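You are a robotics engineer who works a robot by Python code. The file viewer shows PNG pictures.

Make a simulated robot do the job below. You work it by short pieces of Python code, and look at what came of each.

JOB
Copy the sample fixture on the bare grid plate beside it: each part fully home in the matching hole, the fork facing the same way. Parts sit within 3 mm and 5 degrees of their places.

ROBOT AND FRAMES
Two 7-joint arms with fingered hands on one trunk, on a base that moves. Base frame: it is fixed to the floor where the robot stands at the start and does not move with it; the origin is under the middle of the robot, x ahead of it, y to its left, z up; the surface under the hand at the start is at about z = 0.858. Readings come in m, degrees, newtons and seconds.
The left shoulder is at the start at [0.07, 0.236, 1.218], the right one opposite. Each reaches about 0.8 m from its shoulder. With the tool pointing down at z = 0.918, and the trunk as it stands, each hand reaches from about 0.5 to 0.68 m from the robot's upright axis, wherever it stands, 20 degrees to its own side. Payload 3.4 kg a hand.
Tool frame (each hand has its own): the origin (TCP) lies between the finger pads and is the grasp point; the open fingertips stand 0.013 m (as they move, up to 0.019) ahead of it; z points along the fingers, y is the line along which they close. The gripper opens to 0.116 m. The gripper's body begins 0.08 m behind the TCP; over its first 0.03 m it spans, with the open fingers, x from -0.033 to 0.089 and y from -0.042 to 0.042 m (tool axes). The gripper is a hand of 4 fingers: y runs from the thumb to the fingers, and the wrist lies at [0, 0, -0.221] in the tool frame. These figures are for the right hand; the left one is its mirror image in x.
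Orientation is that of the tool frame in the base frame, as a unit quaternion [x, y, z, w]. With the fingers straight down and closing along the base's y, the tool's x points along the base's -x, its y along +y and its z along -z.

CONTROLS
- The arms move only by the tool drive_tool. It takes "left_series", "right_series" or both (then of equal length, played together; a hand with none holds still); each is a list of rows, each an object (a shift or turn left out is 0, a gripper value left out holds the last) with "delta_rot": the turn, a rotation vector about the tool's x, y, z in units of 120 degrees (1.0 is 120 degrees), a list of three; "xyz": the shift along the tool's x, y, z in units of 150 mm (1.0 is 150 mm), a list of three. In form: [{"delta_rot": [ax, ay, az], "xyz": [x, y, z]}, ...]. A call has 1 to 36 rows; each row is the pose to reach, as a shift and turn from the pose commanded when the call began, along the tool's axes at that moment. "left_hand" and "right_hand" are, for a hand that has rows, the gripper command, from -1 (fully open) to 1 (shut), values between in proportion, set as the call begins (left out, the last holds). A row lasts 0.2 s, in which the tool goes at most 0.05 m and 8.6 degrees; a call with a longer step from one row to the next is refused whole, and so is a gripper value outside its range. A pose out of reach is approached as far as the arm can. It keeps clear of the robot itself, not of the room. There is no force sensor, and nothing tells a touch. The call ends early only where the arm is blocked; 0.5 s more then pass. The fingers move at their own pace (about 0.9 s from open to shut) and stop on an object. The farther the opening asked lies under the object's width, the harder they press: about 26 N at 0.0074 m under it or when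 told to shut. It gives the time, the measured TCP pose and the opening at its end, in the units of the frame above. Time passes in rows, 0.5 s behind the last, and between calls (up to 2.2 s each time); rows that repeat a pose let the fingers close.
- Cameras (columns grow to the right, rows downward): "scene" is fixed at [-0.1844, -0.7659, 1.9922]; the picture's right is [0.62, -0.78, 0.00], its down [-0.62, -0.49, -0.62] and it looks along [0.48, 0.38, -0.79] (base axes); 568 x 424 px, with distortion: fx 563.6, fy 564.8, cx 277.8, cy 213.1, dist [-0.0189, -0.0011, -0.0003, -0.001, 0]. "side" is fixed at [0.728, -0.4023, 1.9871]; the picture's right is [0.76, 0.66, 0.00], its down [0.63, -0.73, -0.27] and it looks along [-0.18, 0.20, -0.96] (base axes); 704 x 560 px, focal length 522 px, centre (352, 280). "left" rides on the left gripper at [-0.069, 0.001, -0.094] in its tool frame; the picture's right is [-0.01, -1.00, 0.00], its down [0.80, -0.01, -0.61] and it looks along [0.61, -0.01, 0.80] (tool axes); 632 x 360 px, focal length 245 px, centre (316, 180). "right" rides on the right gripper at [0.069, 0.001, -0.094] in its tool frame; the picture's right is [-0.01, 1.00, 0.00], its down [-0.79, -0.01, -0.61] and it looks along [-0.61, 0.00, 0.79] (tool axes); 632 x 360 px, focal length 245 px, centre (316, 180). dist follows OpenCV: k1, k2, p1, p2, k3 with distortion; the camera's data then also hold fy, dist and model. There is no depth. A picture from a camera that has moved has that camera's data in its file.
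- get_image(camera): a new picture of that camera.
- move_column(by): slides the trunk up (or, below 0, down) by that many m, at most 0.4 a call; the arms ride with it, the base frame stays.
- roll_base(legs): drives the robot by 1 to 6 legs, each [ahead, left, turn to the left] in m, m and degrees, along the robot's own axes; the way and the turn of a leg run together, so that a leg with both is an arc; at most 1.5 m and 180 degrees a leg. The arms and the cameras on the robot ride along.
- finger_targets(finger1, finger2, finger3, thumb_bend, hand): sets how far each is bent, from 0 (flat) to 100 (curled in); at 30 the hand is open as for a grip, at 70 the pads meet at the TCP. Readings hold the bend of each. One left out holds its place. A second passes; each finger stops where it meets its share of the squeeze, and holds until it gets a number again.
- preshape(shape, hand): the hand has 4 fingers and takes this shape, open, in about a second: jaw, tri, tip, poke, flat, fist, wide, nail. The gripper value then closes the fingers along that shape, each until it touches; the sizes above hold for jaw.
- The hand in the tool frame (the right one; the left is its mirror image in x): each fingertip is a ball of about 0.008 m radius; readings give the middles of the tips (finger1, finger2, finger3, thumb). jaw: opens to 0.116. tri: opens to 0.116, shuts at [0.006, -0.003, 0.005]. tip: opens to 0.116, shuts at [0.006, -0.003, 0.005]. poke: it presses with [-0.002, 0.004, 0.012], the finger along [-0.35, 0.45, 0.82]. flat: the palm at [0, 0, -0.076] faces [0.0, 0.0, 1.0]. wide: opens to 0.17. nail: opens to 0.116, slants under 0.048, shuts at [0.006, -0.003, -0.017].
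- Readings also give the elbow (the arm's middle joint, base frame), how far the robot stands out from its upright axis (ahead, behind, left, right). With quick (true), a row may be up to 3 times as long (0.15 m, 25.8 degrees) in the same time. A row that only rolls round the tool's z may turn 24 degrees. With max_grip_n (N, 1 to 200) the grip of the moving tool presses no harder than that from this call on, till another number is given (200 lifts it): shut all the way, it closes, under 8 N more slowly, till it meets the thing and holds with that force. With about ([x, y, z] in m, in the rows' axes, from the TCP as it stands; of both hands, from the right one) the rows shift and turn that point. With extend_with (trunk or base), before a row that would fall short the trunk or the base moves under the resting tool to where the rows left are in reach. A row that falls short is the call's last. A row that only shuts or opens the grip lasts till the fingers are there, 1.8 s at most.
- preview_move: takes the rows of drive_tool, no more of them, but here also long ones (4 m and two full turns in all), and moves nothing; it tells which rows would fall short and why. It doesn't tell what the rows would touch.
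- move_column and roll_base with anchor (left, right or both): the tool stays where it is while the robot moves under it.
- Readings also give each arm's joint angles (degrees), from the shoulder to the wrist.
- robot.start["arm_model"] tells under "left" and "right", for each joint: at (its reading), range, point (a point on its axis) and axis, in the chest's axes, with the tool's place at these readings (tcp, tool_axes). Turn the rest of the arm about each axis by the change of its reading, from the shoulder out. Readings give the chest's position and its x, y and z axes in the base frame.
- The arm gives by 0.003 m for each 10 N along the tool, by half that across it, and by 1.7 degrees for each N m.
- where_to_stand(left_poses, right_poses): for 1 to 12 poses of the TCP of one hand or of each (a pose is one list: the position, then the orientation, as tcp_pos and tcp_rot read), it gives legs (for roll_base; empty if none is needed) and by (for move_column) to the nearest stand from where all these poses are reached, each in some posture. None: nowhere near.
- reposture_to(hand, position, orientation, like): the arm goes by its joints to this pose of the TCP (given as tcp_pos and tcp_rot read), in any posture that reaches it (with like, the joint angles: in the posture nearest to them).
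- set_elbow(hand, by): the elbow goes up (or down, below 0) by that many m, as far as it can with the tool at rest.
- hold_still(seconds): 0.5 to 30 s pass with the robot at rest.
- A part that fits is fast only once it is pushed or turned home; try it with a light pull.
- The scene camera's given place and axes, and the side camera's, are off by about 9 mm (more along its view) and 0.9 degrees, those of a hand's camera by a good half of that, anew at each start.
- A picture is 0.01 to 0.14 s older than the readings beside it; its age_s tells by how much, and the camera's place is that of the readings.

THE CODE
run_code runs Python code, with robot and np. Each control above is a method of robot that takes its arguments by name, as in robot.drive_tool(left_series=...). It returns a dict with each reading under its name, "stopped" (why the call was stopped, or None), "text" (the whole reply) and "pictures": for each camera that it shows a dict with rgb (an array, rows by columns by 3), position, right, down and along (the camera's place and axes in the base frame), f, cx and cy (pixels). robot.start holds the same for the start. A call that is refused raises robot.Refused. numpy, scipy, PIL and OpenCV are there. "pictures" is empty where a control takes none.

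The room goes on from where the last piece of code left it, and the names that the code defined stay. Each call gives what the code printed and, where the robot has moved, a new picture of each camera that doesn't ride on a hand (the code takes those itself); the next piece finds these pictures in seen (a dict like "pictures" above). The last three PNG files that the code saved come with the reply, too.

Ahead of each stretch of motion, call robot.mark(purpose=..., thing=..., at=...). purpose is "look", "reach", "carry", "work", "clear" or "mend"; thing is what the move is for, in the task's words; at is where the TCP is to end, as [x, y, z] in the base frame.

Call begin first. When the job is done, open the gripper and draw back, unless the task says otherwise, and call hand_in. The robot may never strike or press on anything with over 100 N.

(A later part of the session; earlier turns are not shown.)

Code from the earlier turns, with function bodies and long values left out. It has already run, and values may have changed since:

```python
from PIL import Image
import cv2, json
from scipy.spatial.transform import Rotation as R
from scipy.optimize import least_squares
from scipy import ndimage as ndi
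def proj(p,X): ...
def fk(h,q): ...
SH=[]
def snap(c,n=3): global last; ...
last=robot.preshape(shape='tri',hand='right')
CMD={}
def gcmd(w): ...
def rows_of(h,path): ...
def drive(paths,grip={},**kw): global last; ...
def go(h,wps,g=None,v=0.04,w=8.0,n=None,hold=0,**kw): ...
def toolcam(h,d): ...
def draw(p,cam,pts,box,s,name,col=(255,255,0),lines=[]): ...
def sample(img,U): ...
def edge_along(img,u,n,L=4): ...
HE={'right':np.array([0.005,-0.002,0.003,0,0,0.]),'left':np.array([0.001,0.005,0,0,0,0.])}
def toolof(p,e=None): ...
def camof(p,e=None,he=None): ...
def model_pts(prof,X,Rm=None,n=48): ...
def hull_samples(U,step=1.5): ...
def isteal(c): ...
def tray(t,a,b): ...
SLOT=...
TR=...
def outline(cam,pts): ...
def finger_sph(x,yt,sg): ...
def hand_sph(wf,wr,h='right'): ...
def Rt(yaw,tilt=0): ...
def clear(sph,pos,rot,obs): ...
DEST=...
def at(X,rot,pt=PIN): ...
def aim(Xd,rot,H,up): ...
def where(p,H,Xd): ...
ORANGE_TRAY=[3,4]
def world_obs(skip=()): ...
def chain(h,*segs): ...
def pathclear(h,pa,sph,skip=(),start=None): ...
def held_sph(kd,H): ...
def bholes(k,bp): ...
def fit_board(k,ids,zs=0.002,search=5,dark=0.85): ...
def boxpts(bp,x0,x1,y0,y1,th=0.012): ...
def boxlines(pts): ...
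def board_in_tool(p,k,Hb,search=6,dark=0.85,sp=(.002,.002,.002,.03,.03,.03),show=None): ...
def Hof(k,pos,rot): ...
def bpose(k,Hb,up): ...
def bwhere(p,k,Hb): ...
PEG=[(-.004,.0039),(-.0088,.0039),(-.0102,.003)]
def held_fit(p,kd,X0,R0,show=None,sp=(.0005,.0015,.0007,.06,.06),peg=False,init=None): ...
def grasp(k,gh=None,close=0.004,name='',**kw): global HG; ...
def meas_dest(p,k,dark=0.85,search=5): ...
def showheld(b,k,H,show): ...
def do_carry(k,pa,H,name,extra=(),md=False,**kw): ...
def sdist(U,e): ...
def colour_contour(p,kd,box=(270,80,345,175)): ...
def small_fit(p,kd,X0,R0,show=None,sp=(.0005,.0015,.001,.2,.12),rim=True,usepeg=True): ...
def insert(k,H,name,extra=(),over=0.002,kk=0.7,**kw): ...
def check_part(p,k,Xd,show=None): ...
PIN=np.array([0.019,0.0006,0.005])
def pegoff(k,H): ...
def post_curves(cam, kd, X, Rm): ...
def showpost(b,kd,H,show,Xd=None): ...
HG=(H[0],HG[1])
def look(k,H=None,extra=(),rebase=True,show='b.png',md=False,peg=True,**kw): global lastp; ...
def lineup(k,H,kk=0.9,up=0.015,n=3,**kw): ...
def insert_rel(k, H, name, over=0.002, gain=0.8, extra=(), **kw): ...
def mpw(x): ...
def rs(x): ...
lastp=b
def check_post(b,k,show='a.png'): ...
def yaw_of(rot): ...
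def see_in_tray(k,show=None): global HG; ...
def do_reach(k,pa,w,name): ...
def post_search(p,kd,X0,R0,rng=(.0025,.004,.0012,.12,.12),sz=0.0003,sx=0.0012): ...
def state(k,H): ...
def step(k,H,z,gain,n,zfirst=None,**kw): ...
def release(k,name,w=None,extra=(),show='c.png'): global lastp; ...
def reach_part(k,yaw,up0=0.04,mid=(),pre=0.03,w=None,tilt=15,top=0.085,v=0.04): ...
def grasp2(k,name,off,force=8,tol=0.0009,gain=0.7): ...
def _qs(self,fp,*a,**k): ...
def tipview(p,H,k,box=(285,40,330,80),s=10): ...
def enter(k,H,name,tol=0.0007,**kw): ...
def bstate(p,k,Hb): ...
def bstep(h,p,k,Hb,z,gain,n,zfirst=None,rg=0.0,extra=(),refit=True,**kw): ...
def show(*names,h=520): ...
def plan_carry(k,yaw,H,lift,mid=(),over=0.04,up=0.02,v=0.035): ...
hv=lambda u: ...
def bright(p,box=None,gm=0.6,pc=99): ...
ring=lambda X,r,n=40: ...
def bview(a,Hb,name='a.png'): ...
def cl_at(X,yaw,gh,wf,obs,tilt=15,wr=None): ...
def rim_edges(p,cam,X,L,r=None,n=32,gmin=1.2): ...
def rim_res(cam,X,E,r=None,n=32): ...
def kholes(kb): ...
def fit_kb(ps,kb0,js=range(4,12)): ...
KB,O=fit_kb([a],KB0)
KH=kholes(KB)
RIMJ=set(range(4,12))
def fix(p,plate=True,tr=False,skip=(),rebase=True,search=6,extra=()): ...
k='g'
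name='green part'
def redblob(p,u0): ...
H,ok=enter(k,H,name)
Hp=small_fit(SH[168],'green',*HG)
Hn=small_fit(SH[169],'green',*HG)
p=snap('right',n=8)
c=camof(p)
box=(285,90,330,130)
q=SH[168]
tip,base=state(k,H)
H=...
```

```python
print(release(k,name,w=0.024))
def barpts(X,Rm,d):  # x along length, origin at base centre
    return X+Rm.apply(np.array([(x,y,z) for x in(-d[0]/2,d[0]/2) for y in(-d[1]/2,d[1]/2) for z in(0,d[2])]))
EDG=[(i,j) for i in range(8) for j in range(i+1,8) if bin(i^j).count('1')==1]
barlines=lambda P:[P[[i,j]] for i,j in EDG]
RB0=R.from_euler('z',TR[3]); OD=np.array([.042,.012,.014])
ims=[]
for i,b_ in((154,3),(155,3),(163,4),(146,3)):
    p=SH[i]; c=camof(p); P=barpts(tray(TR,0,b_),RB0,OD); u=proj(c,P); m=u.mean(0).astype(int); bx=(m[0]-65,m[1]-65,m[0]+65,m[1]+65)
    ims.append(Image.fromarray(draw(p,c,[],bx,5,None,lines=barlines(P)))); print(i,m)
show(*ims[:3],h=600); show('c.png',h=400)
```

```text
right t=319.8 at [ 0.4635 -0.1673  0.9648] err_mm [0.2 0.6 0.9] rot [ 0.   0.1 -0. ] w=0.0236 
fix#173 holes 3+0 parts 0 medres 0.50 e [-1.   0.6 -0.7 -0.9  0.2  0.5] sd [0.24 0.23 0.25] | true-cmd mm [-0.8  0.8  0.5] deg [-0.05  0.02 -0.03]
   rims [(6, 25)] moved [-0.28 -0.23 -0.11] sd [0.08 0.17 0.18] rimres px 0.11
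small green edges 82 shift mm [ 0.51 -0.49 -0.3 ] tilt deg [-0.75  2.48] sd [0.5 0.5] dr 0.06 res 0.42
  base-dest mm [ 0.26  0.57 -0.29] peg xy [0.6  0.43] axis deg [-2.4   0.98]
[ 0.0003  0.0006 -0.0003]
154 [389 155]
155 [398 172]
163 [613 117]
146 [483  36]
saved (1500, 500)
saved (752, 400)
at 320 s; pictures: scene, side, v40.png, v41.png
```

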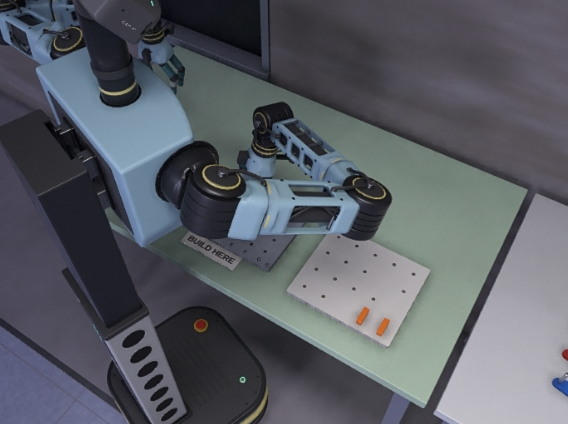

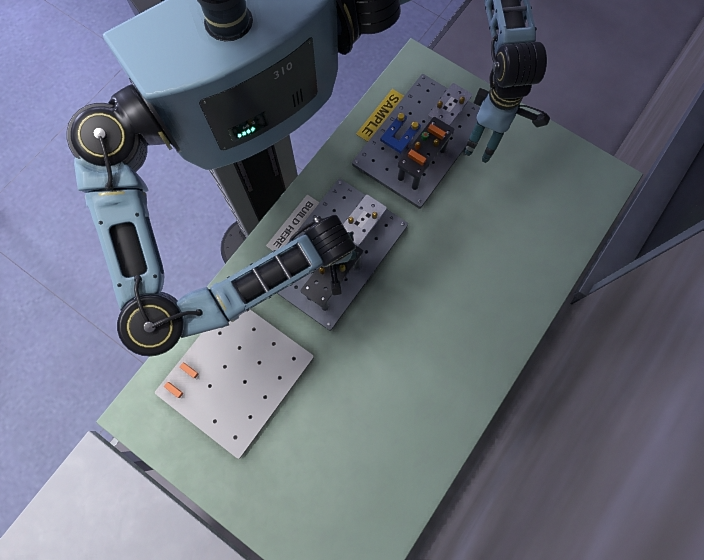

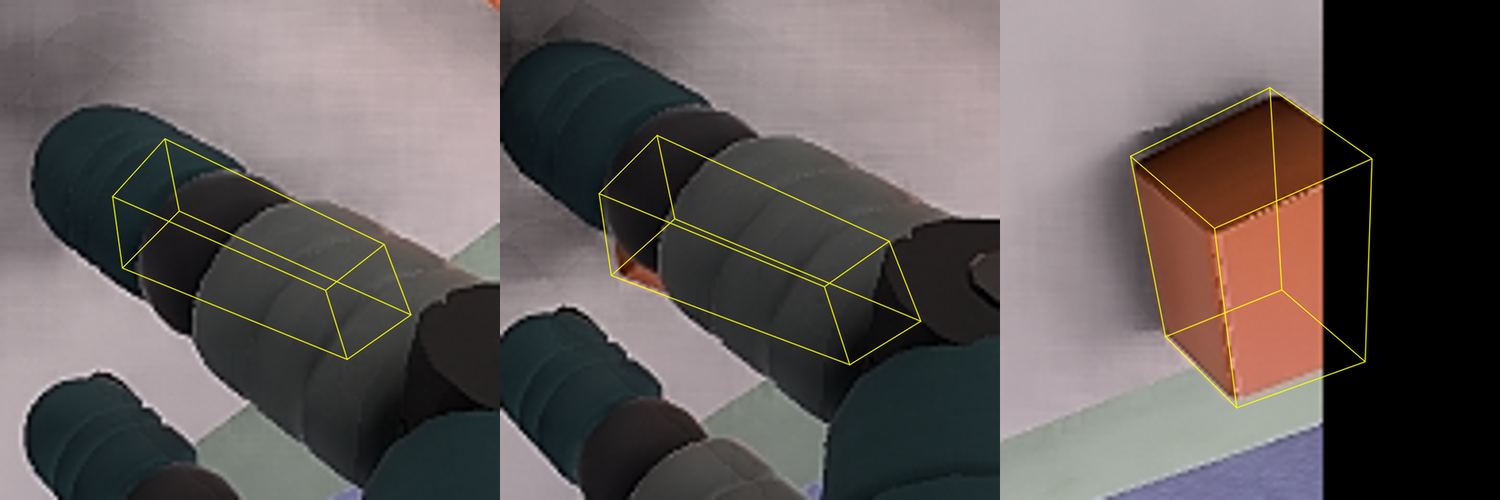

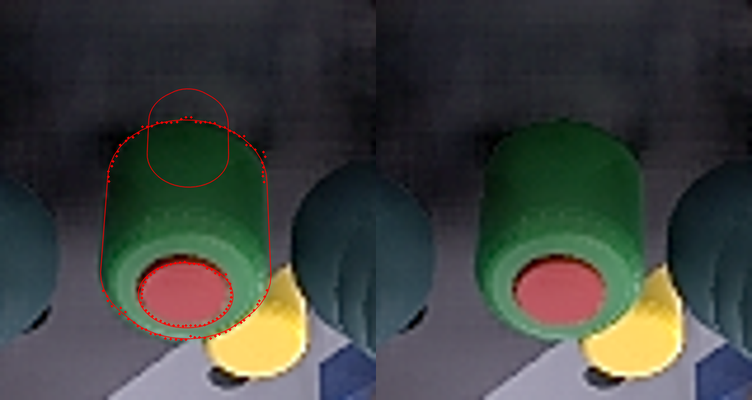

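```python
def orange_edges(p,u0,rad=90):
    g=p['rgb'].astype(float); f=(g[...,0]-g[...,2])/(g.sum(2)+15); f2=(g[...,0]-g[...,1])/(g.sum(2)+15); m=(f>0.13)&(f2>0.115)
    m=ndi.binary_opening(m); lab,n=ndi.label(m)
    if n==0: return np.zeros((0,2)),np.zeros((0,2))
    ys,xs=np.nonzero(m); i=np.argmin(np.hypot(xs-u0[0],ys-u0[1])); m=ndi.binary_fill_holes(lab==lab[ys[i],xs[i]])
    c=max(cv2.findContours(m.astype(np.uint8),cv2.RETR_EXTERNAL,cv2.CHAIN_APPROX_NONE)[0],key=len)[:,0].astype(float)
    c=c[(c[:,0]>4)&(c[:,0]<627)&(c[:,1]>4)&(c[:,1]<355)]
    ms=ndi.gaussian_filter(m.astype(float),1.5); gy,gx=np.gradient(ms); ci=c.astype(int); n=-np.c_[gx[ci[:,1],ci[:,0]],gy[ci[:,1],ci[:,0]]]; n/=np.linalg.norm(n,axis=1)[:,None]+1e-9
    e,gg=edge_along(p['rgb'],c+0.5*n,n,1.25); return e,n
def occl(p,e,wf=None):
    # edge points next to the hand's own fingers (from the tip readings)
    cam=toolcam('right',HE['right']); t=p['tips']; bad=np.zeros(len(e),bool)
    for q in t:
        for s in finger_sph(q[0],abs(q[1]),np.sign(q[1])):
            d=(s[:3]-cam['position'])@cam['along']
            if d>0.02: bad|=np.linalg.norm(e-proj(cam,s[:3])[0],axis=1)<s[3]*245/d*1.2+1.5
    return bad
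V=[]
for i,b_ in((154,4),(155,4),(156,4),(163,3),(163,4),(165,3),(146,3),(147,3)):
    p=SH[i]; c=camof(p); u=proj(c,tray(TR,0,b_)+[0,0,.007])[0]; e,n=orange_edges(p,u); e=e[~occl(p,e)]; d=sdist(proj(c,barpts(tray(TR,0,b_),RB0,OD)),e); e=e[np.abs(d)<6]; print(i,b_,len(e))
    if len(e)>20: V.append((p,c,b_,e))
def f(x):
    r=[sdist(proj(c,barpts(tray(TR,0,b_)+np.r_[x[3*(b_-3)+3:3*(b_-3)+5],0],R.from_euler('z',TR[3]+x[3*(b_-3)+5]),x[:3])),e)/0.4 for p,c,b_,e in V]
    return np.concatenate(r+[x[3:]/np.tile([.0005,.0005,.02],2)])
s=least_squares(f,np.r_[OD,np.zeros(6)],x_scale=.001,loss='cauchy'); x=s.x; print((x*1000).round(2),np.median(np.abs(s.fun)))
OD=x[:3].copy(); OT={b_:(tray(TR,0,b_)+np.r_[x[3*(b_-3)+3:3*(b_-3)+5],0],R.from_euler('z',TR[3]+x[3*(b_-3)+5])) for b_ in(3,4)}
ims=[]
for p,c,b_,e in [V[0],V[3],V[-2]]:
    P=barpts(*OT[b_],OD); m=proj(c,P).mean(0).astype(int); bx=(m[0]-60,m[1]-60,m[0]+60,m[1]+60); ims.append(Image.fromarray(draw(p,c,e,bx,5,None,lines=barlines(P))))
show(*ims,h=500)
```

```text
154 4 213
155 4 235
156 4 234
163 3 79
163 4 122
165 3 62
146 3 232
147 3 305
[38.79 12.71 13.81 -0.04 -0.29  2.79  0.17 -0.35  2.31] 0.4825173810386252
saved (1500, 500)
at 320 s; pictures: v42.png
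```

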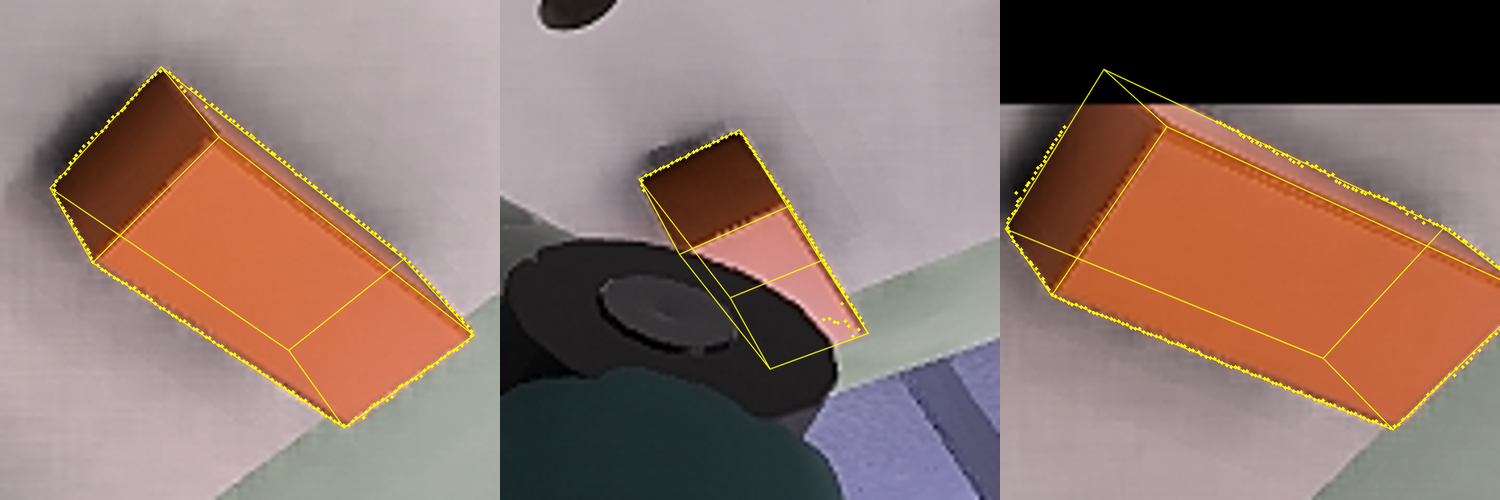

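```python
OD=np.array([0.0389,0.0127,0.0138]); print(PEG)
RBD=R.from_euler('z',KB[3]+np.pi/2); OB={3:((KH[6]+KH[7])/2,RBD),4:((KH[4]+KH[5])/2,RBD)}
def pin_obs(q):
    X=DEST[q]
    return [('c',X,.006,.013),('c',X,.0046,.0155),('c',X,.0032,.0182)] if SLOT[q][0]=='brass' else [('c',X,.0075,.0145)]
obs=sum([pin_obs(q) for q in('g','b3','b4','b1','b2')],[])
OY=np.degrees(RBD.as_rotvec()[2])+90; print(OY)
for tilt in(15,18,21):
    for b_ in(3,4):
        rot=Rt(OY,tilt); pos,_=at(OB[b_][0]+[0,0,.0085],rot)
        print(tilt,b_,[round(clear(hand_sph(wf,wr),pos,rot,obs)*1000,1) for wf,wr in((.037,0),(.037,.028),(.037,.032),(.037,.035),(.05,.05))])
def pegpts(X,Rm,s): return model_pts(PEG,X+Rm.apply([s*.012,0,0]),Rm)
def bar_sd(cam,X,Rm,e,pegs=True,dr=0):
    d=sdist(proj(cam,barpts(X,Rm,OD+[2*dr,2*dr,0])),e)
    if pegs:
        for s in(-1,1): d=np.minimum(d,sdist(proj(cam,pegpts(X,Rm,s)),e))
    return d
def bar_show(p,cam,X,Rm,e,name,extra=[],pegs=True):
    m=proj(cam,X+Rm.apply([0,0,.003]))[0].astype(int); box=(m[0]-70,m[1]-45,m[0]+70,m[1]+40)
    L=barlines(barpts(X,Rm,OD))+([outline(cam,pegpts(X,Rm,s)) for s in(-1,1)] if pegs else [])+extra
    q=bright(p,box,0.7); Image.fromarray(np.hstack([draw(q,cam,e,box,6,None,col=(0,255,255),lines=L),draw(q,cam,[],box,6,None)])).save(name)
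def bar_in_tray(b_,name='b.png'):
    global HG,lastp
    a=snap('right'); lastp=a; fix(a,tr=True,rebase=False,extra=OEX); c=camof(a); X0,R0=OT[b_]
    e,n=orange_edges(a,proj(c,X0+[0,0,.007])[0]); e=e[~occl(a,e)]
    mp=lambda x:(X0+[x[0],x[1],0],R.from_euler('z',x[2])*R0)
    s=least_squares(lambda x:np.r_[bar_sd(c,*mp(x),e,False)/.4,x/[.001,.001,.02]],np.zeros(3),x_scale=.001,loss='cauchy'); X,Rm=mp(s.x)
    pos,rot=toolof(a); HG=(rot.inv().apply(X-pos),rot.inv()*Rm); off=X+[0,0,0.0084]-(pos+rot.apply(PIN))
    print('  bar edges',len(e),'shift',(s.x[:2]*1000).round(2),'res',np.median(np.abs(s.fun)).round(2),'| bar-pinch mm',(off*1000).round(2),'tool',(rot.inv().apply(off*[1,1,0])*1000).round(2),'yaw diff',round(np.degrees(Rm.as_rotvec()[2])+90-yaw_of(rot),2))
    bar_show(a,c,X,Rm,e,name,pegs=False); return a,off
OEX=[]
b_=3; name='orange bar'; rot=Rt(np.degrees(OT[b_][1].as_rotvec()[2])+90,18); X=OT[b_][0]; p0,r0=CMD['right']; tg=lambda u:at(X+[0,0,0.0084+u],rot)
up=chain('right',([(p0+[0,0,0.028],None)],dict(v=0.014,ease=False)))
pathclear('right',up,hand_sph(.024,.024))
pa=chain('right',([(p0+[0,0,0.028],None)],dict(v=0.014,ease=False)),([(np.array([0.43,-0.33,0.985]),Rt(120,16)),tg(0.05)],dict(v=0.04,ease=False)),([tg(0.024)],dict(v=0.016,ease=False)),([tg(0.016)],dict(n=2)))
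pathclear('right',pa[len(up):]+[tg(0)],hand_sph(.05,.05),skip=['o3'],start=up[-1]); print(len(pa),pa[-1][0])
r=robot.preview_move(right_series=rows_of('right',pa+[tg(0)])); print(r['text'][:600])
```

```text
[(-0.004, 0.0039), (-0.0088, 0.0039), (-0.0102, 0.003)]
95.48976027434895
15 3 [np.float64(11.9), np.float64(11.9), np.float64(11.9), np.float64(11.9), np.float64(15.3)]
15 4 [np.float64(1.0), np.float64(1.3), np.float64(2.3), np.float64(3.1), np.float64(8.4)]
18 3 [np.float64(11.7), np.float64(11.7), np.float64(11.7), np.float64(11.7), np.float64(15.2)]
18 4 [np.float64(1.4), np.float64(1.8), np.float64(2.8), np.float64(3.7), np.float64(8.8)]
21 3 [np.float64(11.4), np.float64(11.4), np.float64(11.4), np.float64(11.4), np.float64(15.0)]
21 4 [np.float64(2.1), np.float64(2.2), np.float64(3.3), np.float64(4.2), np.float64(9.4)]
  clearance mm [4 9]
  clearance mm [ 11   9  21  25  40  62  93 117  85  55  47  41  39  38  35]
16 [ 0.3921 -0.5274  0.8995]
every row is in reach
right fingertips at the last pose, as now bent (base frame): [[0.378, -0.546, 0.873], [0.374, -0.511, 0.885], [0.41, -0.507, 0.885], [0.415, -0.543, 0.873]]
at 320 s; pictures: scene, side
```

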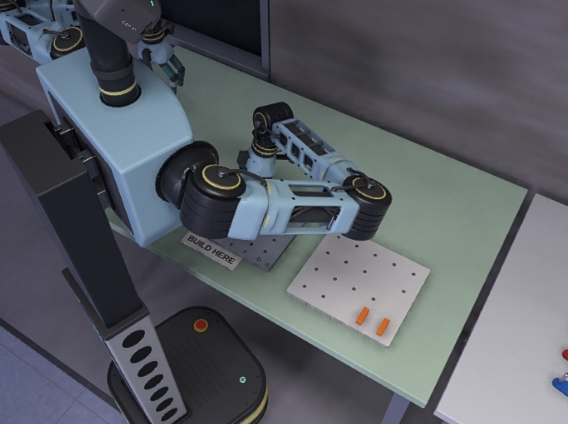

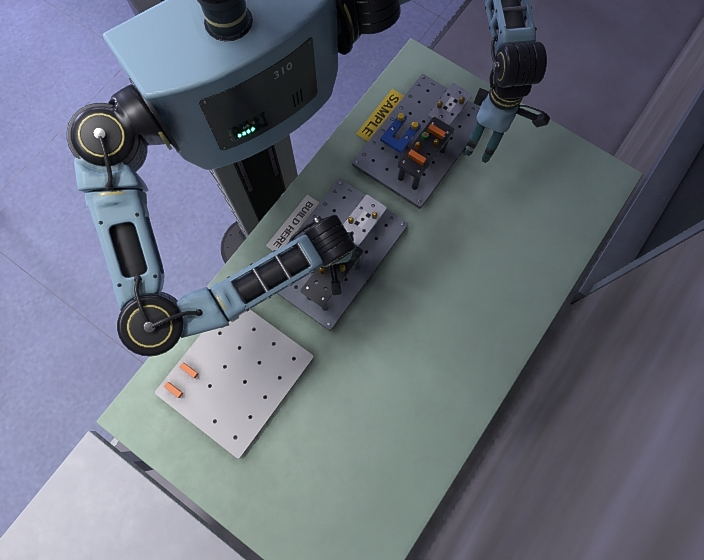

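```python
cl=[round(clear(hand_sph(w_,w_),CMD['right'][0]+[0,0,dz],CMD['right'][1],sum([pin_obs(q) for q in('b3','b4','b1','b2')],[]))*1000,1) for dz in(0,.007) for w_ in(.024,.032,.04,.05)]; print(cl)
assert min(cl)>3
robot.mark(purpose='reach',thing=name,at=[float(v) for v in tg(0)[0]])
drive({'right':pa},{'right':gcmd(0.05)})
a,off=bar_in_tray(b_); Image.fromarray(a['rgb']).save('a.png'); show('b.png',h=450); show('a.png',h=500)
```

```text
[np.float64(5.4), np.float64(6.2), np.float64(7.5), np.float64(9.6), np.float64(7.3), np.float64(7.5), np.float64(8.2), np.float64(10.0)]
right t=324.3 at [ 0.3943 -0.5285  0.8977] err_mm [ 2.2 -1.1 -1.8] rot [0.2 0.1 0.3] w=0.0497 
fix#174 holes 11+5 parts 0 medres 0.59 e [-0.3  1.3 -0.3 -2.6 -0.7 -1.1] sd [0.15 0.17 0.19] | true-cmd mm [ 1.8 -0.  -1.3] deg [0.03 0.03 0.21]
  bar edges 249 shift [0.13 0.62] res 1.16 | bar-pinch mm [ -1.1    0.69 -14.66] tool [-0.76  1.02  0.25] yaw diff -0.45
saved (1482, 450)
saved (877, 500)
at 324 s; pictures: scene, side, v43.png, v44.png
```

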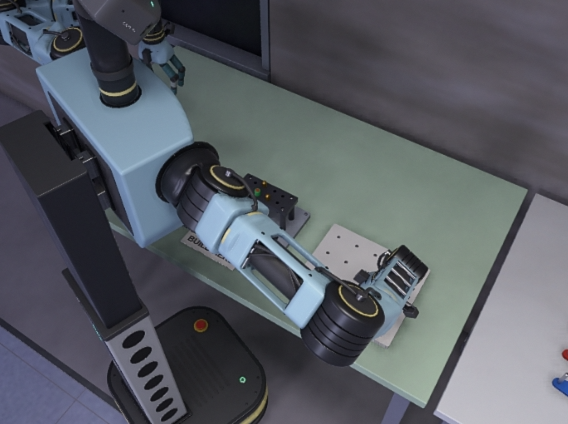

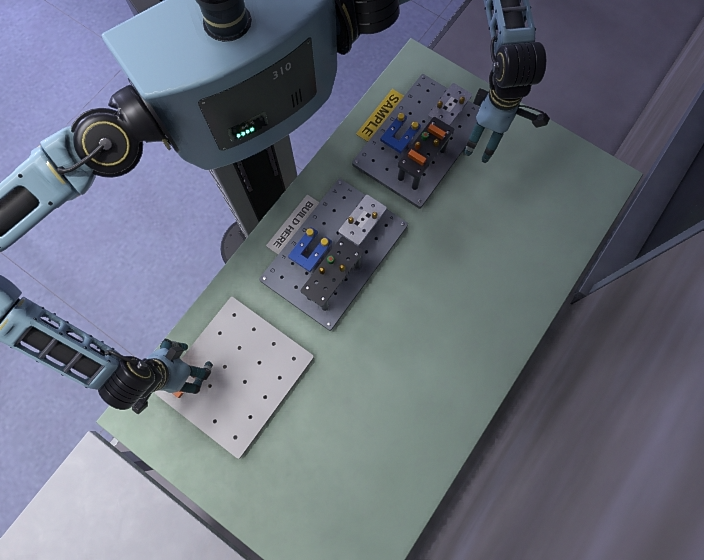

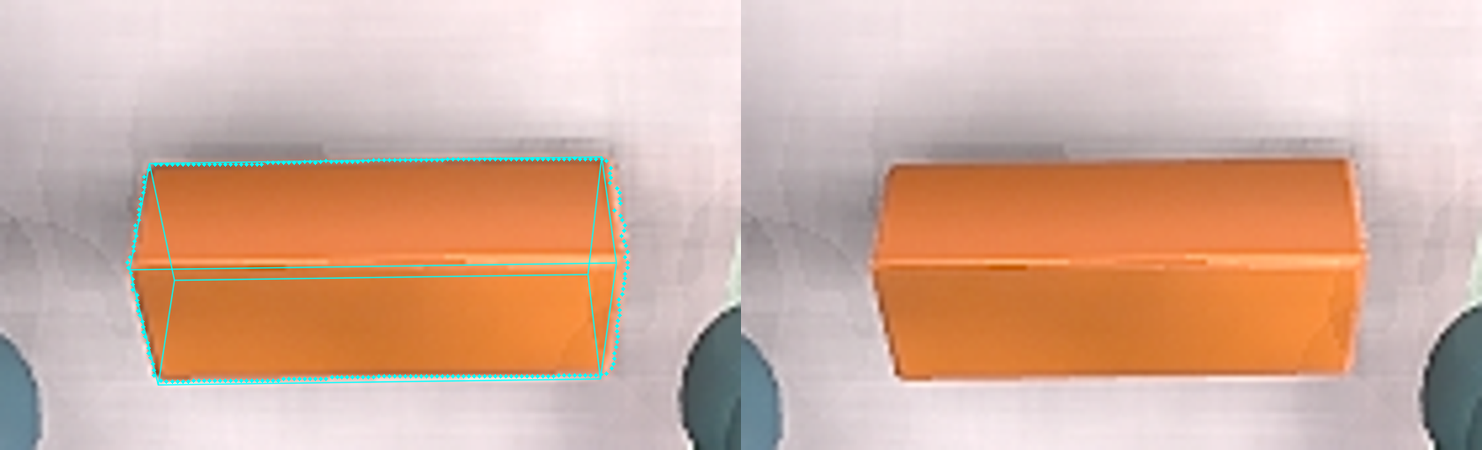

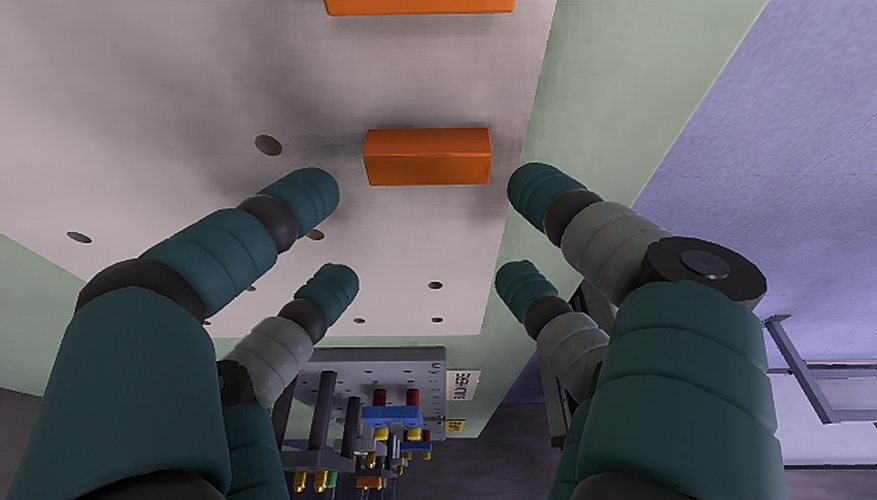

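```python
BEV=0.0005
def barhull(X,Rm,d,c=None):
    c=BEV if c is None else c; P=[]
    for sx in(-1,1):
        for sy in(-1,1):
            for sz in(-1,1):
                h=np.array([sx,sy,sz])*d/2
                for ax in range(3):
                    q=h-np.array([sx,sy,sz])*c; q[ax]=h[ax]; P.append(q)
    return X+Rm.apply(np.array(P)+[0,0,d[2]/2])
e,n=orange_edges(a,proj(camof(a),OT[3][0]+[0,0,.007])[0]); V2=V+[(a,camof(a),3,e)]
def f(x):
    r=[sdist(proj(c,barhull(OT[b][0]+np.r_[x[4+2*i:6+2*i],0],OT[b][1],x[:3],x[3])),e)/0.4*(2 if i==len(V2)-1 else 1) for i,(p,c,b,e) in enumerate(V2)]
    return np.concatenate(r+[x[4:]/.0001,[(x[3]-.0005)/.0001]])
s=least_squares(f,np.r_[OD,BEV,np.zeros(2*len(V2))],x_scale=.001,loss='soft_l1'); print((s.x*1000).round(2),np.median(np.abs(s.fun)))
OD=s.x[:3].copy(); BEV=s.x[3]
def bar_sd(cam,X,Rm,e,pegs=True,dr=0):
    d=sdist(proj(cam,barhull(X,Rm,OD+[2*dr,2*dr,0])),e)
    if pegs:
        for s in(-1,1): d=np.minimum(d,sdist(proj(cam,pegpts(X,Rm,s)),e))
    return d
a,off=bar_in_tray(b_); show('b.png',h=450)
```

```text
[39.83 12.88 14.03  0.65 -0.03 -0.08  0.    0.09  0.08  0.05  0.05  0.04  0.02  0.14 -0.05  0.11  0.02  0.01 -0.04  0.06 -0.19  0.36] 0.4546532837424777
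fix#175 holes 11+5 parts 0 medres 0.40 e [-0.2  1.3 -0.3 -2.5 -0.5 -1. ] sd [0.14 0.17 0.19] | true-cmd mm [ 1.8 -0.  -1.4] deg [0.03 0.04 0.22]
  bar edges 249 shift [-0.17  0.34] res 0.33 | bar-pinch mm [ -1.42   0.39 -14.61] tool [-0.51  1.37  0.17] yaw diff -0.37
saved (1482, 450)
at 324 s; pictures: v45.png
```

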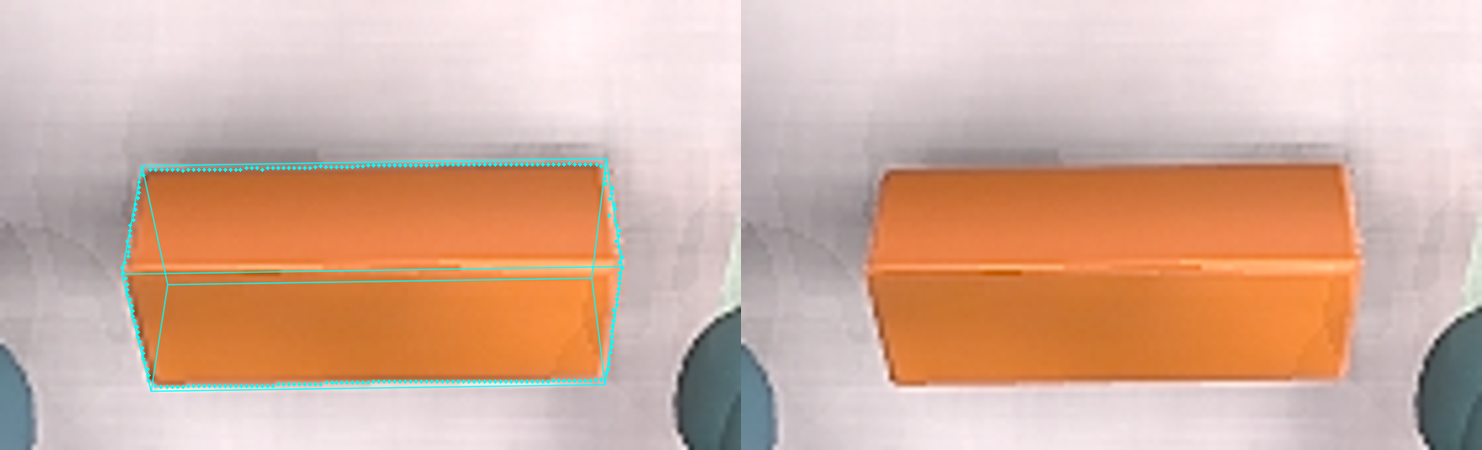

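```python
def bar_fit(p,H0,pegs=True,name=None,sp=(.0015,.0005,.0005,.08,.02,.02),extra=[]):
    # shifts and turns in the bar's own axes (x along its length), about the pinch
    cam=toolcam('right',HE['right']); X0,R0=H0; e,n=orange_edges(p,proj(cam,X0+R0.apply([0,0,.007]))[0]); e=e[~occl(p,e)]
    g=R0.inv().apply(PIN-X0)*[0,1,1]; sp=np.r_[sp,.0001]
    def mp(x):
        Rn=R0*R.from_rotvec(x[3:6]); return X0+R0.apply(g+x[:3])-Rn.apply(g),Rn
    x=np.zeros(7); EI=None
    def f(x):
        X,Rn=mp(x); d=bar_sd(cam,X,Rn,e,pegs,x[6])/.4
        d=np.sign(d)*np.sqrt(np.log1p((d/cs)**2))*cs*0.6
        return np.r_[d,x/sp]
    for cs in(4,1.2): s=least_squares(f,x,x_scale=.001); x=s.x
    X,Rn=mp(x); sd=np.sqrt(np.diag(np.linalg.inv(s.jac.T@s.jac)))
    print('bar edges',len(e),'shift mm',(x[:3]*1000).round(2),'rot',np.degrees(x[3:6]).round(2),'sd',(sd[:3]*1000).round(2),np.degrees(sd[3:6]).round(2),'dr',round(x[6]*1000,2),'res',np.median(np.abs(s.fun)).round(2))
    if name: bar_show(p,cam,X,Rn,e,name,extra=extra)
    return X,Rn
def bar_grasp(b_,off):
    p0,r0=CMD['right']; o=off*[.75,.75,1]
    go('right',[(p0+o*[1,1,.4],None),(p0+o,None)],v=0.006)
    a,off=bar_in_tray(b_); t=CMD['right'][1].inv().apply(off*[1,1,0])
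    if abs(t[0])>0.0015 or abs(t[1])>0.0013 or off[2]<-0.0018:
        go('right',[(CMD['right'][0]+off,None)],n=1); a,off=bar_in_tray(b_)
    go('right',[CMD['right']],g=gcmd(0.033),n=1,hold=2,max_grip_n=10)
    b=snap('right'); ORANGE_TRAY.remove(b_); print(last['right_fingertips'])
    return bar_fit(b,HG,pegs=False,name='a.png')
H=bar_grasp(b_,off); show('a.png',h=450)
```

```text
right t=325.5 at [ 0.3926 -0.5275  0.8845] err_mm [ 1.6 -0.4 -0.4] rot [0.2 0.1 0.3] w=0.0497 
fix#176 holes 9+7 parts 0 medres 0.45 e [-0.   0.7 -0.3 -0.9 -0.2 -0.2] sd [0.13 0.16 0.16] | true-cmd mm [ 1.1  0.4 -0.9] deg [0.11 0.05 0.27]
  bar edges 268 shift [0.08 0.32] res 0.29 | bar-pinch mm [ 0.59 -0.36 -0.47] tool [ 0.4  -0.55 -0.13] yaw diff -0.41
right t=327.2 at [ 0.3926 -0.5275  0.8847] err_mm [ 1.6 -0.4 -0.2] rot [0.2 0.1 0.3] w=0.0338 
[[0.0187, 0.0264, 0.0037], [-0.0188, 0.0207, 0.0045], [-0.0184, -0.0205, 0.0031], [0.018, -0.0264, 0.0046]]
bar edges 195 shift mm [-0.45 -0.06 -0.01] rot [-2.75 -0.28  0.12] sd [0.12 0.32 0.3 ] [3.25 0.61 0.6 ] dr -0.02 res 0.17
saved (1482, 450)
at 327 s; pictures: scene, side, v46.png
```

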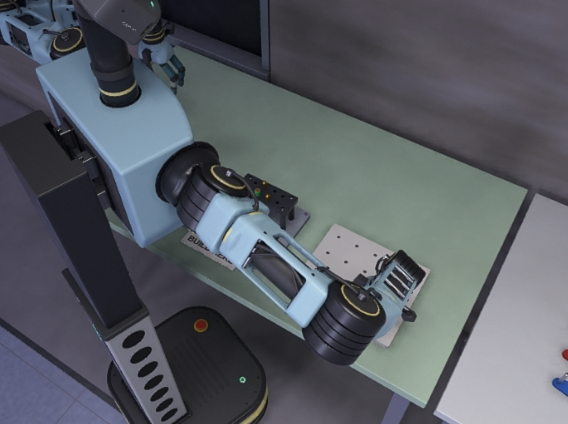

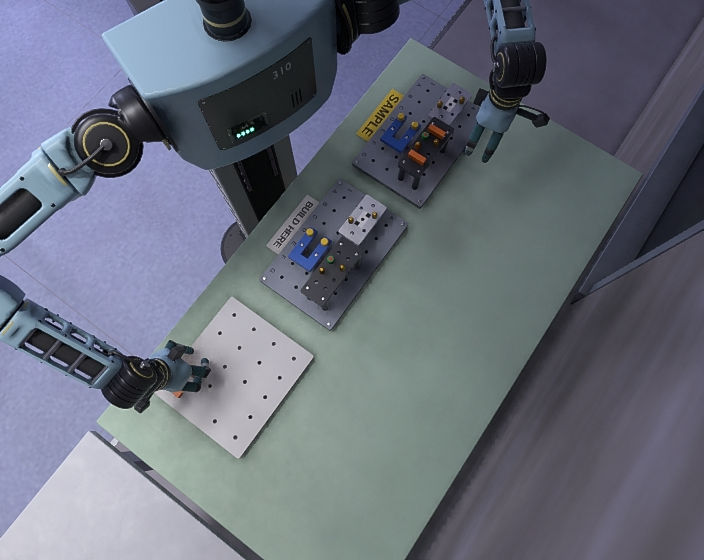

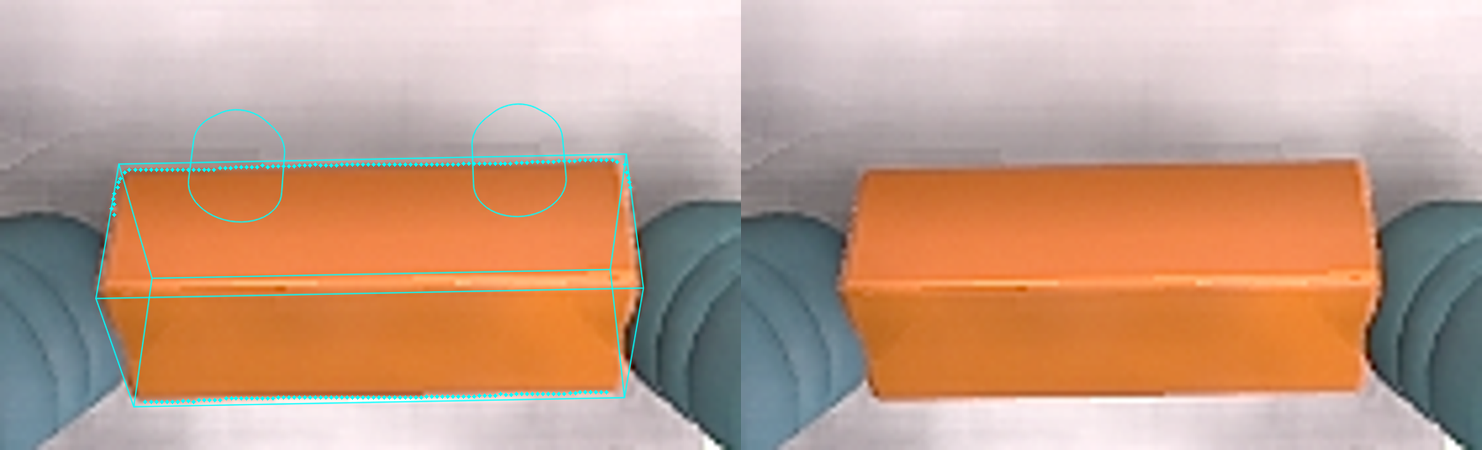

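```python
def bar_pose(b_,H,up):
    rot=OB[b_][1]*H[1].inv(); return OB[b_][0]+[0,0,up]-rot.apply(H[0]),rot
def bar_state(p,b_,H):
    pos,rot=toolof(p); Rw=rot*H[1]; base=pos+rot.apply(H[0])-OB[b_][0]
    tips=np.array([base+Rw.apply([s*.012,0,-.009])-OB[b_][1].apply([s*.012,0,0]) for s in(-1,1)]); rv=(Rw*OB[b_][1].inv()).as_rotvec()
    return base,tips,rv
def bar_look(b_,name='b.png',rebase=False,pegs=True,**kw):
    global lastp
    p=snap('right'); fix(p,rebase=rebase); lastp=p; pos,rot=toolof(p)
    H=bar_fit(p,HG,pegs,name,extra=[rot.inv().apply(ring(OB[b_][0]+OB[b_][1].apply([s*.012,0,0]),.0042)-pos) for s in(-1,1)],**kw)
    base,tips,rv=bar_state(p,b_,H); print('  base',(base*1000).round(2),'peg tips',(tips*1000).round(2).tolist(),'rot',np.degrees(rv).round(2)); return H
def bar_plan(b_,H,mid):
    p0,r0=CMD['right']; hv=lambda u:bar_pose(b_,H,u)
    pa=chain('right',([(p0+[0,0,0.016],None)],dict(v=0.008,ease=False)),([(p0+[0,0,0.04],None),(np.array(mid),hv(0)[1]),hv(0.046)],dict(v=0.035)),([hv(0.03)],dict(v=0.016,ease=False)),([hv(0.022)],dict(n=2)))
    sp=np.array([np.r_[H[0]+H[1].apply([x,0,.007]),.009] for x in np.linspace(-.014,.014,5)]+[np.r_[H[0]+H[1].apply([x,0,-.006]),.004] for x in(-.012,.012)])
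    pathclear('right',pa,hand_sph(.037,.025)); pathclear('right',pa,sp); return pa
HG=(HG[0]+HG[1].apply([-0.0004,0,0]),HG[1])
pa=bar_plan(b_,HG,[0.455,-0.33,1.004]); print(len(pa))
robot.mark(purpose='carry',thing=name,at=[float(v) for v in bar_pose(b_,HG,0)[0]])
drive({'right':pa}); H=bar_look(b_,rebase=True)
Image.fromarray(lastp['rgb']).save('a.png'); show('b.png',h=450); show('a.png',h=600)
```

```text
clearance mm [ 34  36  39  52  81 112 118  91  71  59  51  40  36  32  28  30  23  20  18]
  clearance mm [ 35  35  37  49  77 109 141 122  96  70  44  32  25  17  18  19  16  15  12]
19
right t=331.9 at [ 0.4891 -0.1338  0.9889] err_mm [2.8 1.8 1.1] rot [0.  0.  0.3] w=0.0347 
fix#178 holes 4+0 parts 0 medres 0.51 e [ 0.   0.4 -0.8 -0.8 -0.3 -1.2] sd [0.28 0.28 0.38] | true-cmd mm [3.2 2.4 0.4] deg [ 0.01 -0.06  0.22]
   rims [(6, 32), (7, 32)] moved [-0.23  0.05 -0.42] sd [0.08 0.19 0.27] rimres px 0.15
bar edges 191 shift mm [-0.21 -0.9  -0.  ] rot [15.63 -0.31  0.49] sd [0.16 0.31 0.31] [0.76 0.64 0.48] dr 0.43 res 0.26
  base [ 2.7  4.  22.2] peg tips [[2.52, 6.3, 13.44], [2.49, 6.57, 13.63]] rot [15.66  1.15  0.7 ]
saved (1482, 450)
saved (1053, 600)
at 332 s; pictures: scene, side, v47.png, v48.png
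```

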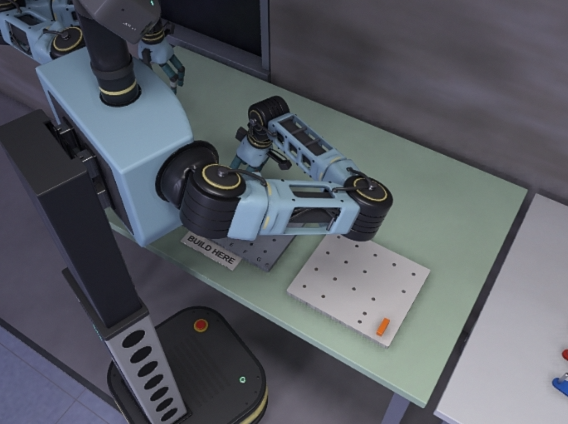

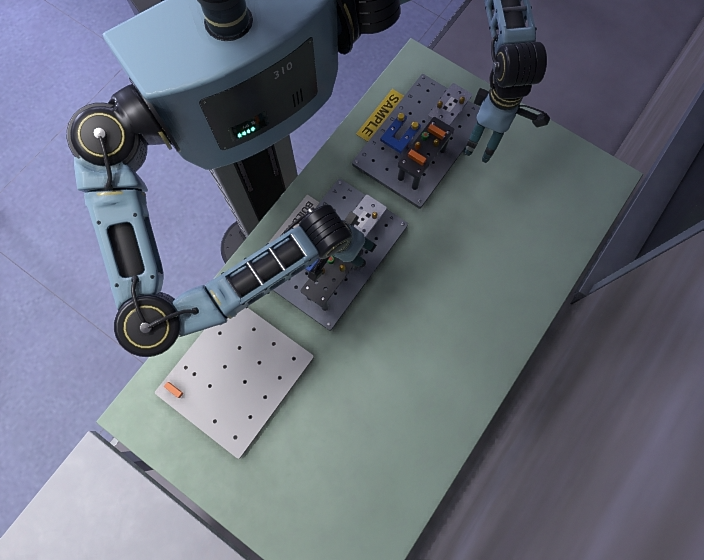

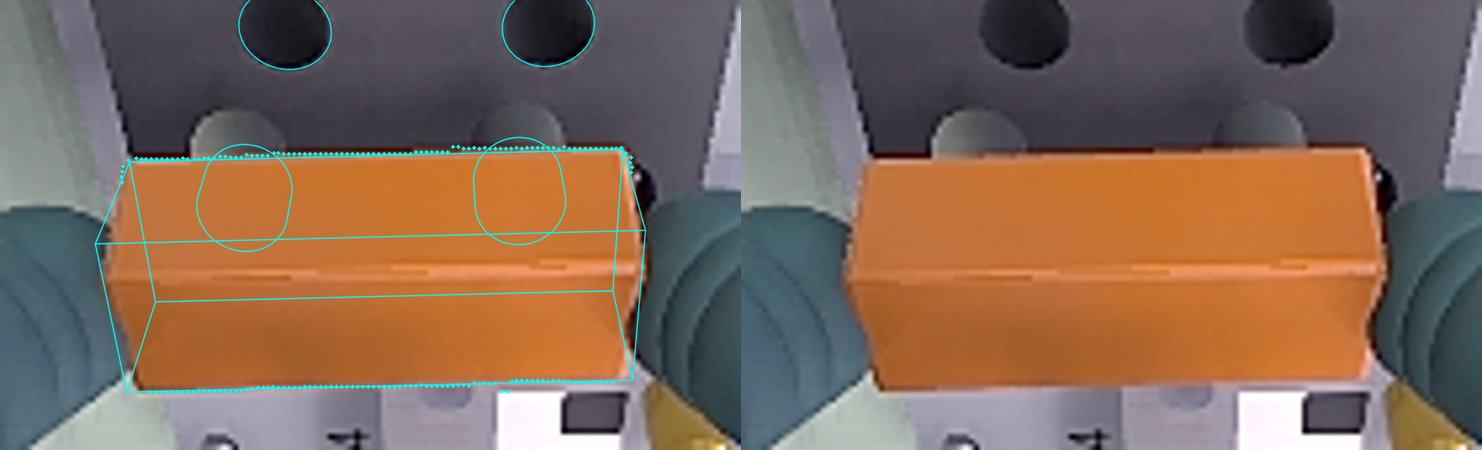

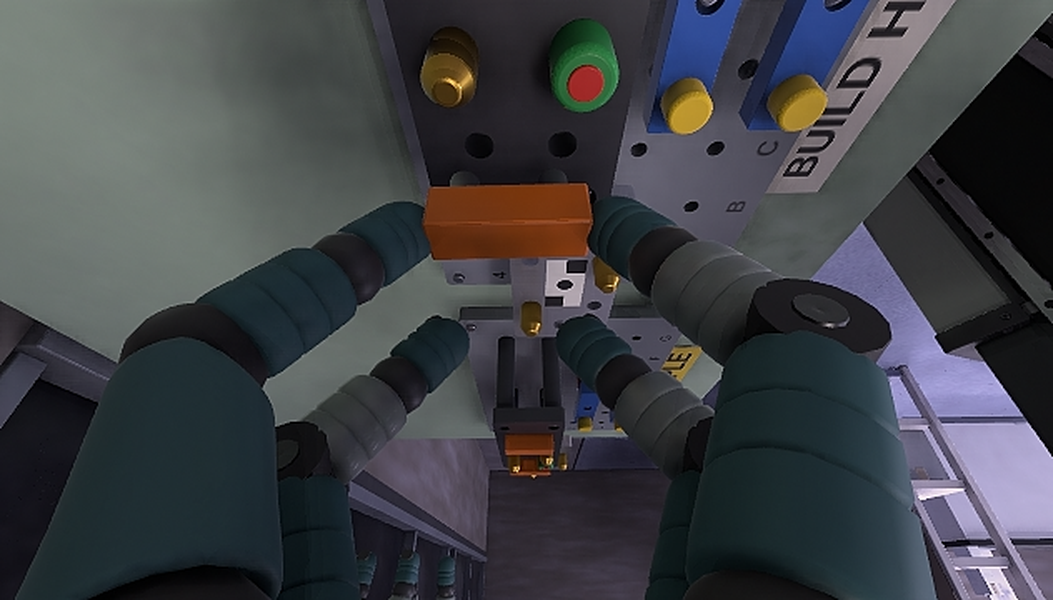

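```python
def bar_fit(p,H0,pegs=True,name=None,sp=(.0015,.0005,.0004,.05,.02,.02),extra=[]):
    cam=toolcam('right',HE['right']); X0,R0=H0; e,n=orange_edges(p,proj(cam,X0+R0.apply([0,0,.007]))[0])
    near=occl(p,e); o=sample(p['rgb'],e+2.5*n); e=e[~(near&(isteal(o)|(o.mean(1)<25)))]
    g=R0.inv().apply(PIN-X0)*[0,1,1]; sp=np.r_[sp,.00007]
    sy=np.sign(R0.inv().apply(cam['position']-X0)[1]); ridge=np.array([[t,sy*(OD[1]/2-BEV/2),OD[2]-BEV/2] for t in np.linspace(-.017,.017,24)])
    def mp(x):
        Rn=R0*R.from_rotvec(x[3:6]); return X0+R0.apply(g+x[:3])-Rn.apply(g),Rn
    x=np.zeros(7); EP=[]; VR=None
    rb=lambda d:np.sign(d)*np.sqrt(np.log1p((d/cs)**2))*cs
    def f(x):
        X,Rn=mp(x); r=[rb(bar_sd(cam,X,Rn,e,False,x[6])/.4)*0.5]
        if VR is not None: r.append(rb((proj(cam,X+Rn.apply(ridge))[:,1]-VR)/.6)*0.5)
        for s,q in EP: r.append(rb(sdist(proj(cam,pegpts(X,Rn,s)),q)/.4)*0.8)
        return np.concatenate(r+[x/sp])
    cs=3; x=least_squares(f,x,x_scale=.001).x
    U=proj(cam,mp(x)[0]+mp(x)[1].apply(ridge)); t=np.arange(-5,5.1,.25); G=sample(p['rgb'],U[:,None]+t[None,:,None]*np.array([0,1.])).mean(2)
    G=np.abs(ndi.gaussian_filter1d(G,3,axis=1,order=2,mode='nearest')).mean(0); VR=U[:,1]+t[4:-4][G[4:-4].argmax()]
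    x=least_squares(f,x,x_scale=.001).x; cs=1.2
    for L in((3,1.75,1.25) if pegs else (0,)):
        X,Rn=mp(x); EP=[]
        if pegs:
            for s_ in(-1,1):
                u,nn=hull_samples(proj(cam,pegpts(X,Rn,s_)),0.8); k_=sdist(proj(cam,barhull(X,Rn,OD)),u)>L*0.5+1.2
                if k_.sum()>3:
                    q,gg=edge_along(p['rgb'],u[k_],nn[k_],L); q=q[gg>1.0]
                    if len(q): EP.append((s_,q))
        s=least_squares(f,x,x_scale=.001); x=s.x
    X,Rn=mp(x); sd=np.sqrt(np.diag(np.linalg.inv(s.jac.T@s.jac)))
    print('bar edges',len(e),[len(q) for _,q in EP],'shift mm',(x[:3]*1000).round(2),'rot',np.degrees(x[3:6]).round(2),'sd',(sd[:3]*1000).round(2),np.degrees(sd[3:6]).round(2),'dr',round(x[6]*1000,2),'res',np.median(np.abs(s.fun)).round(2))
    if name: bar_show(p,cam,X,Rn,np.concatenate([e,np.c_[U[:,0],VR]]+[q for _,q in EP]),name,extra=extra)
    return X,Rn
bar_fit(SH[177],HG,False,'a.png')
H=bar_look(b_,rebase=True); show('b.png',h=450); show('a.png',h=450)
```

```text
bar edges 229 [] shift mm [ 0.01 -0.24  0.01] rot [ 1.96 -0.29  0.11] sd [0.07 0.24 0.24] [0.56 0.52 0.49] dr 0.03 res 0.14
fix#179 holes 4+0 parts 0 medres 0.52 e [ 0.   0.4 -0.8 -0.8 -0.4 -1.2] sd [0.28 0.28 0.38] | true-cmd mm [ 0.2 -0.1  0.4] deg [-0.07 -0.    0.01]
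   rims [(6, 32), (7, 32)] moved [-0.22  0.06 -0.42] sd [0.08 0.19 0.26] rimres px 0.16
bar edges 215 [31, 31] shift mm [-0.35 -0.34  0.11] rot [ 0.95 -1.22 -0.25] sd [0.09 0.2  0.2 ] [0.29 0.33 0.32] dr 0.04 res 0.27
  base [ 2.87  2.31 22.09] peg tips [[3.06, 2.5, 12.83], [3.06, 2.48, 13.36]] rot [ 1.14 -1.18 -0.04]
saved (1482, 450)
saved (1482, 450)
at 332 s; pictures: v49.png, v50.png
```

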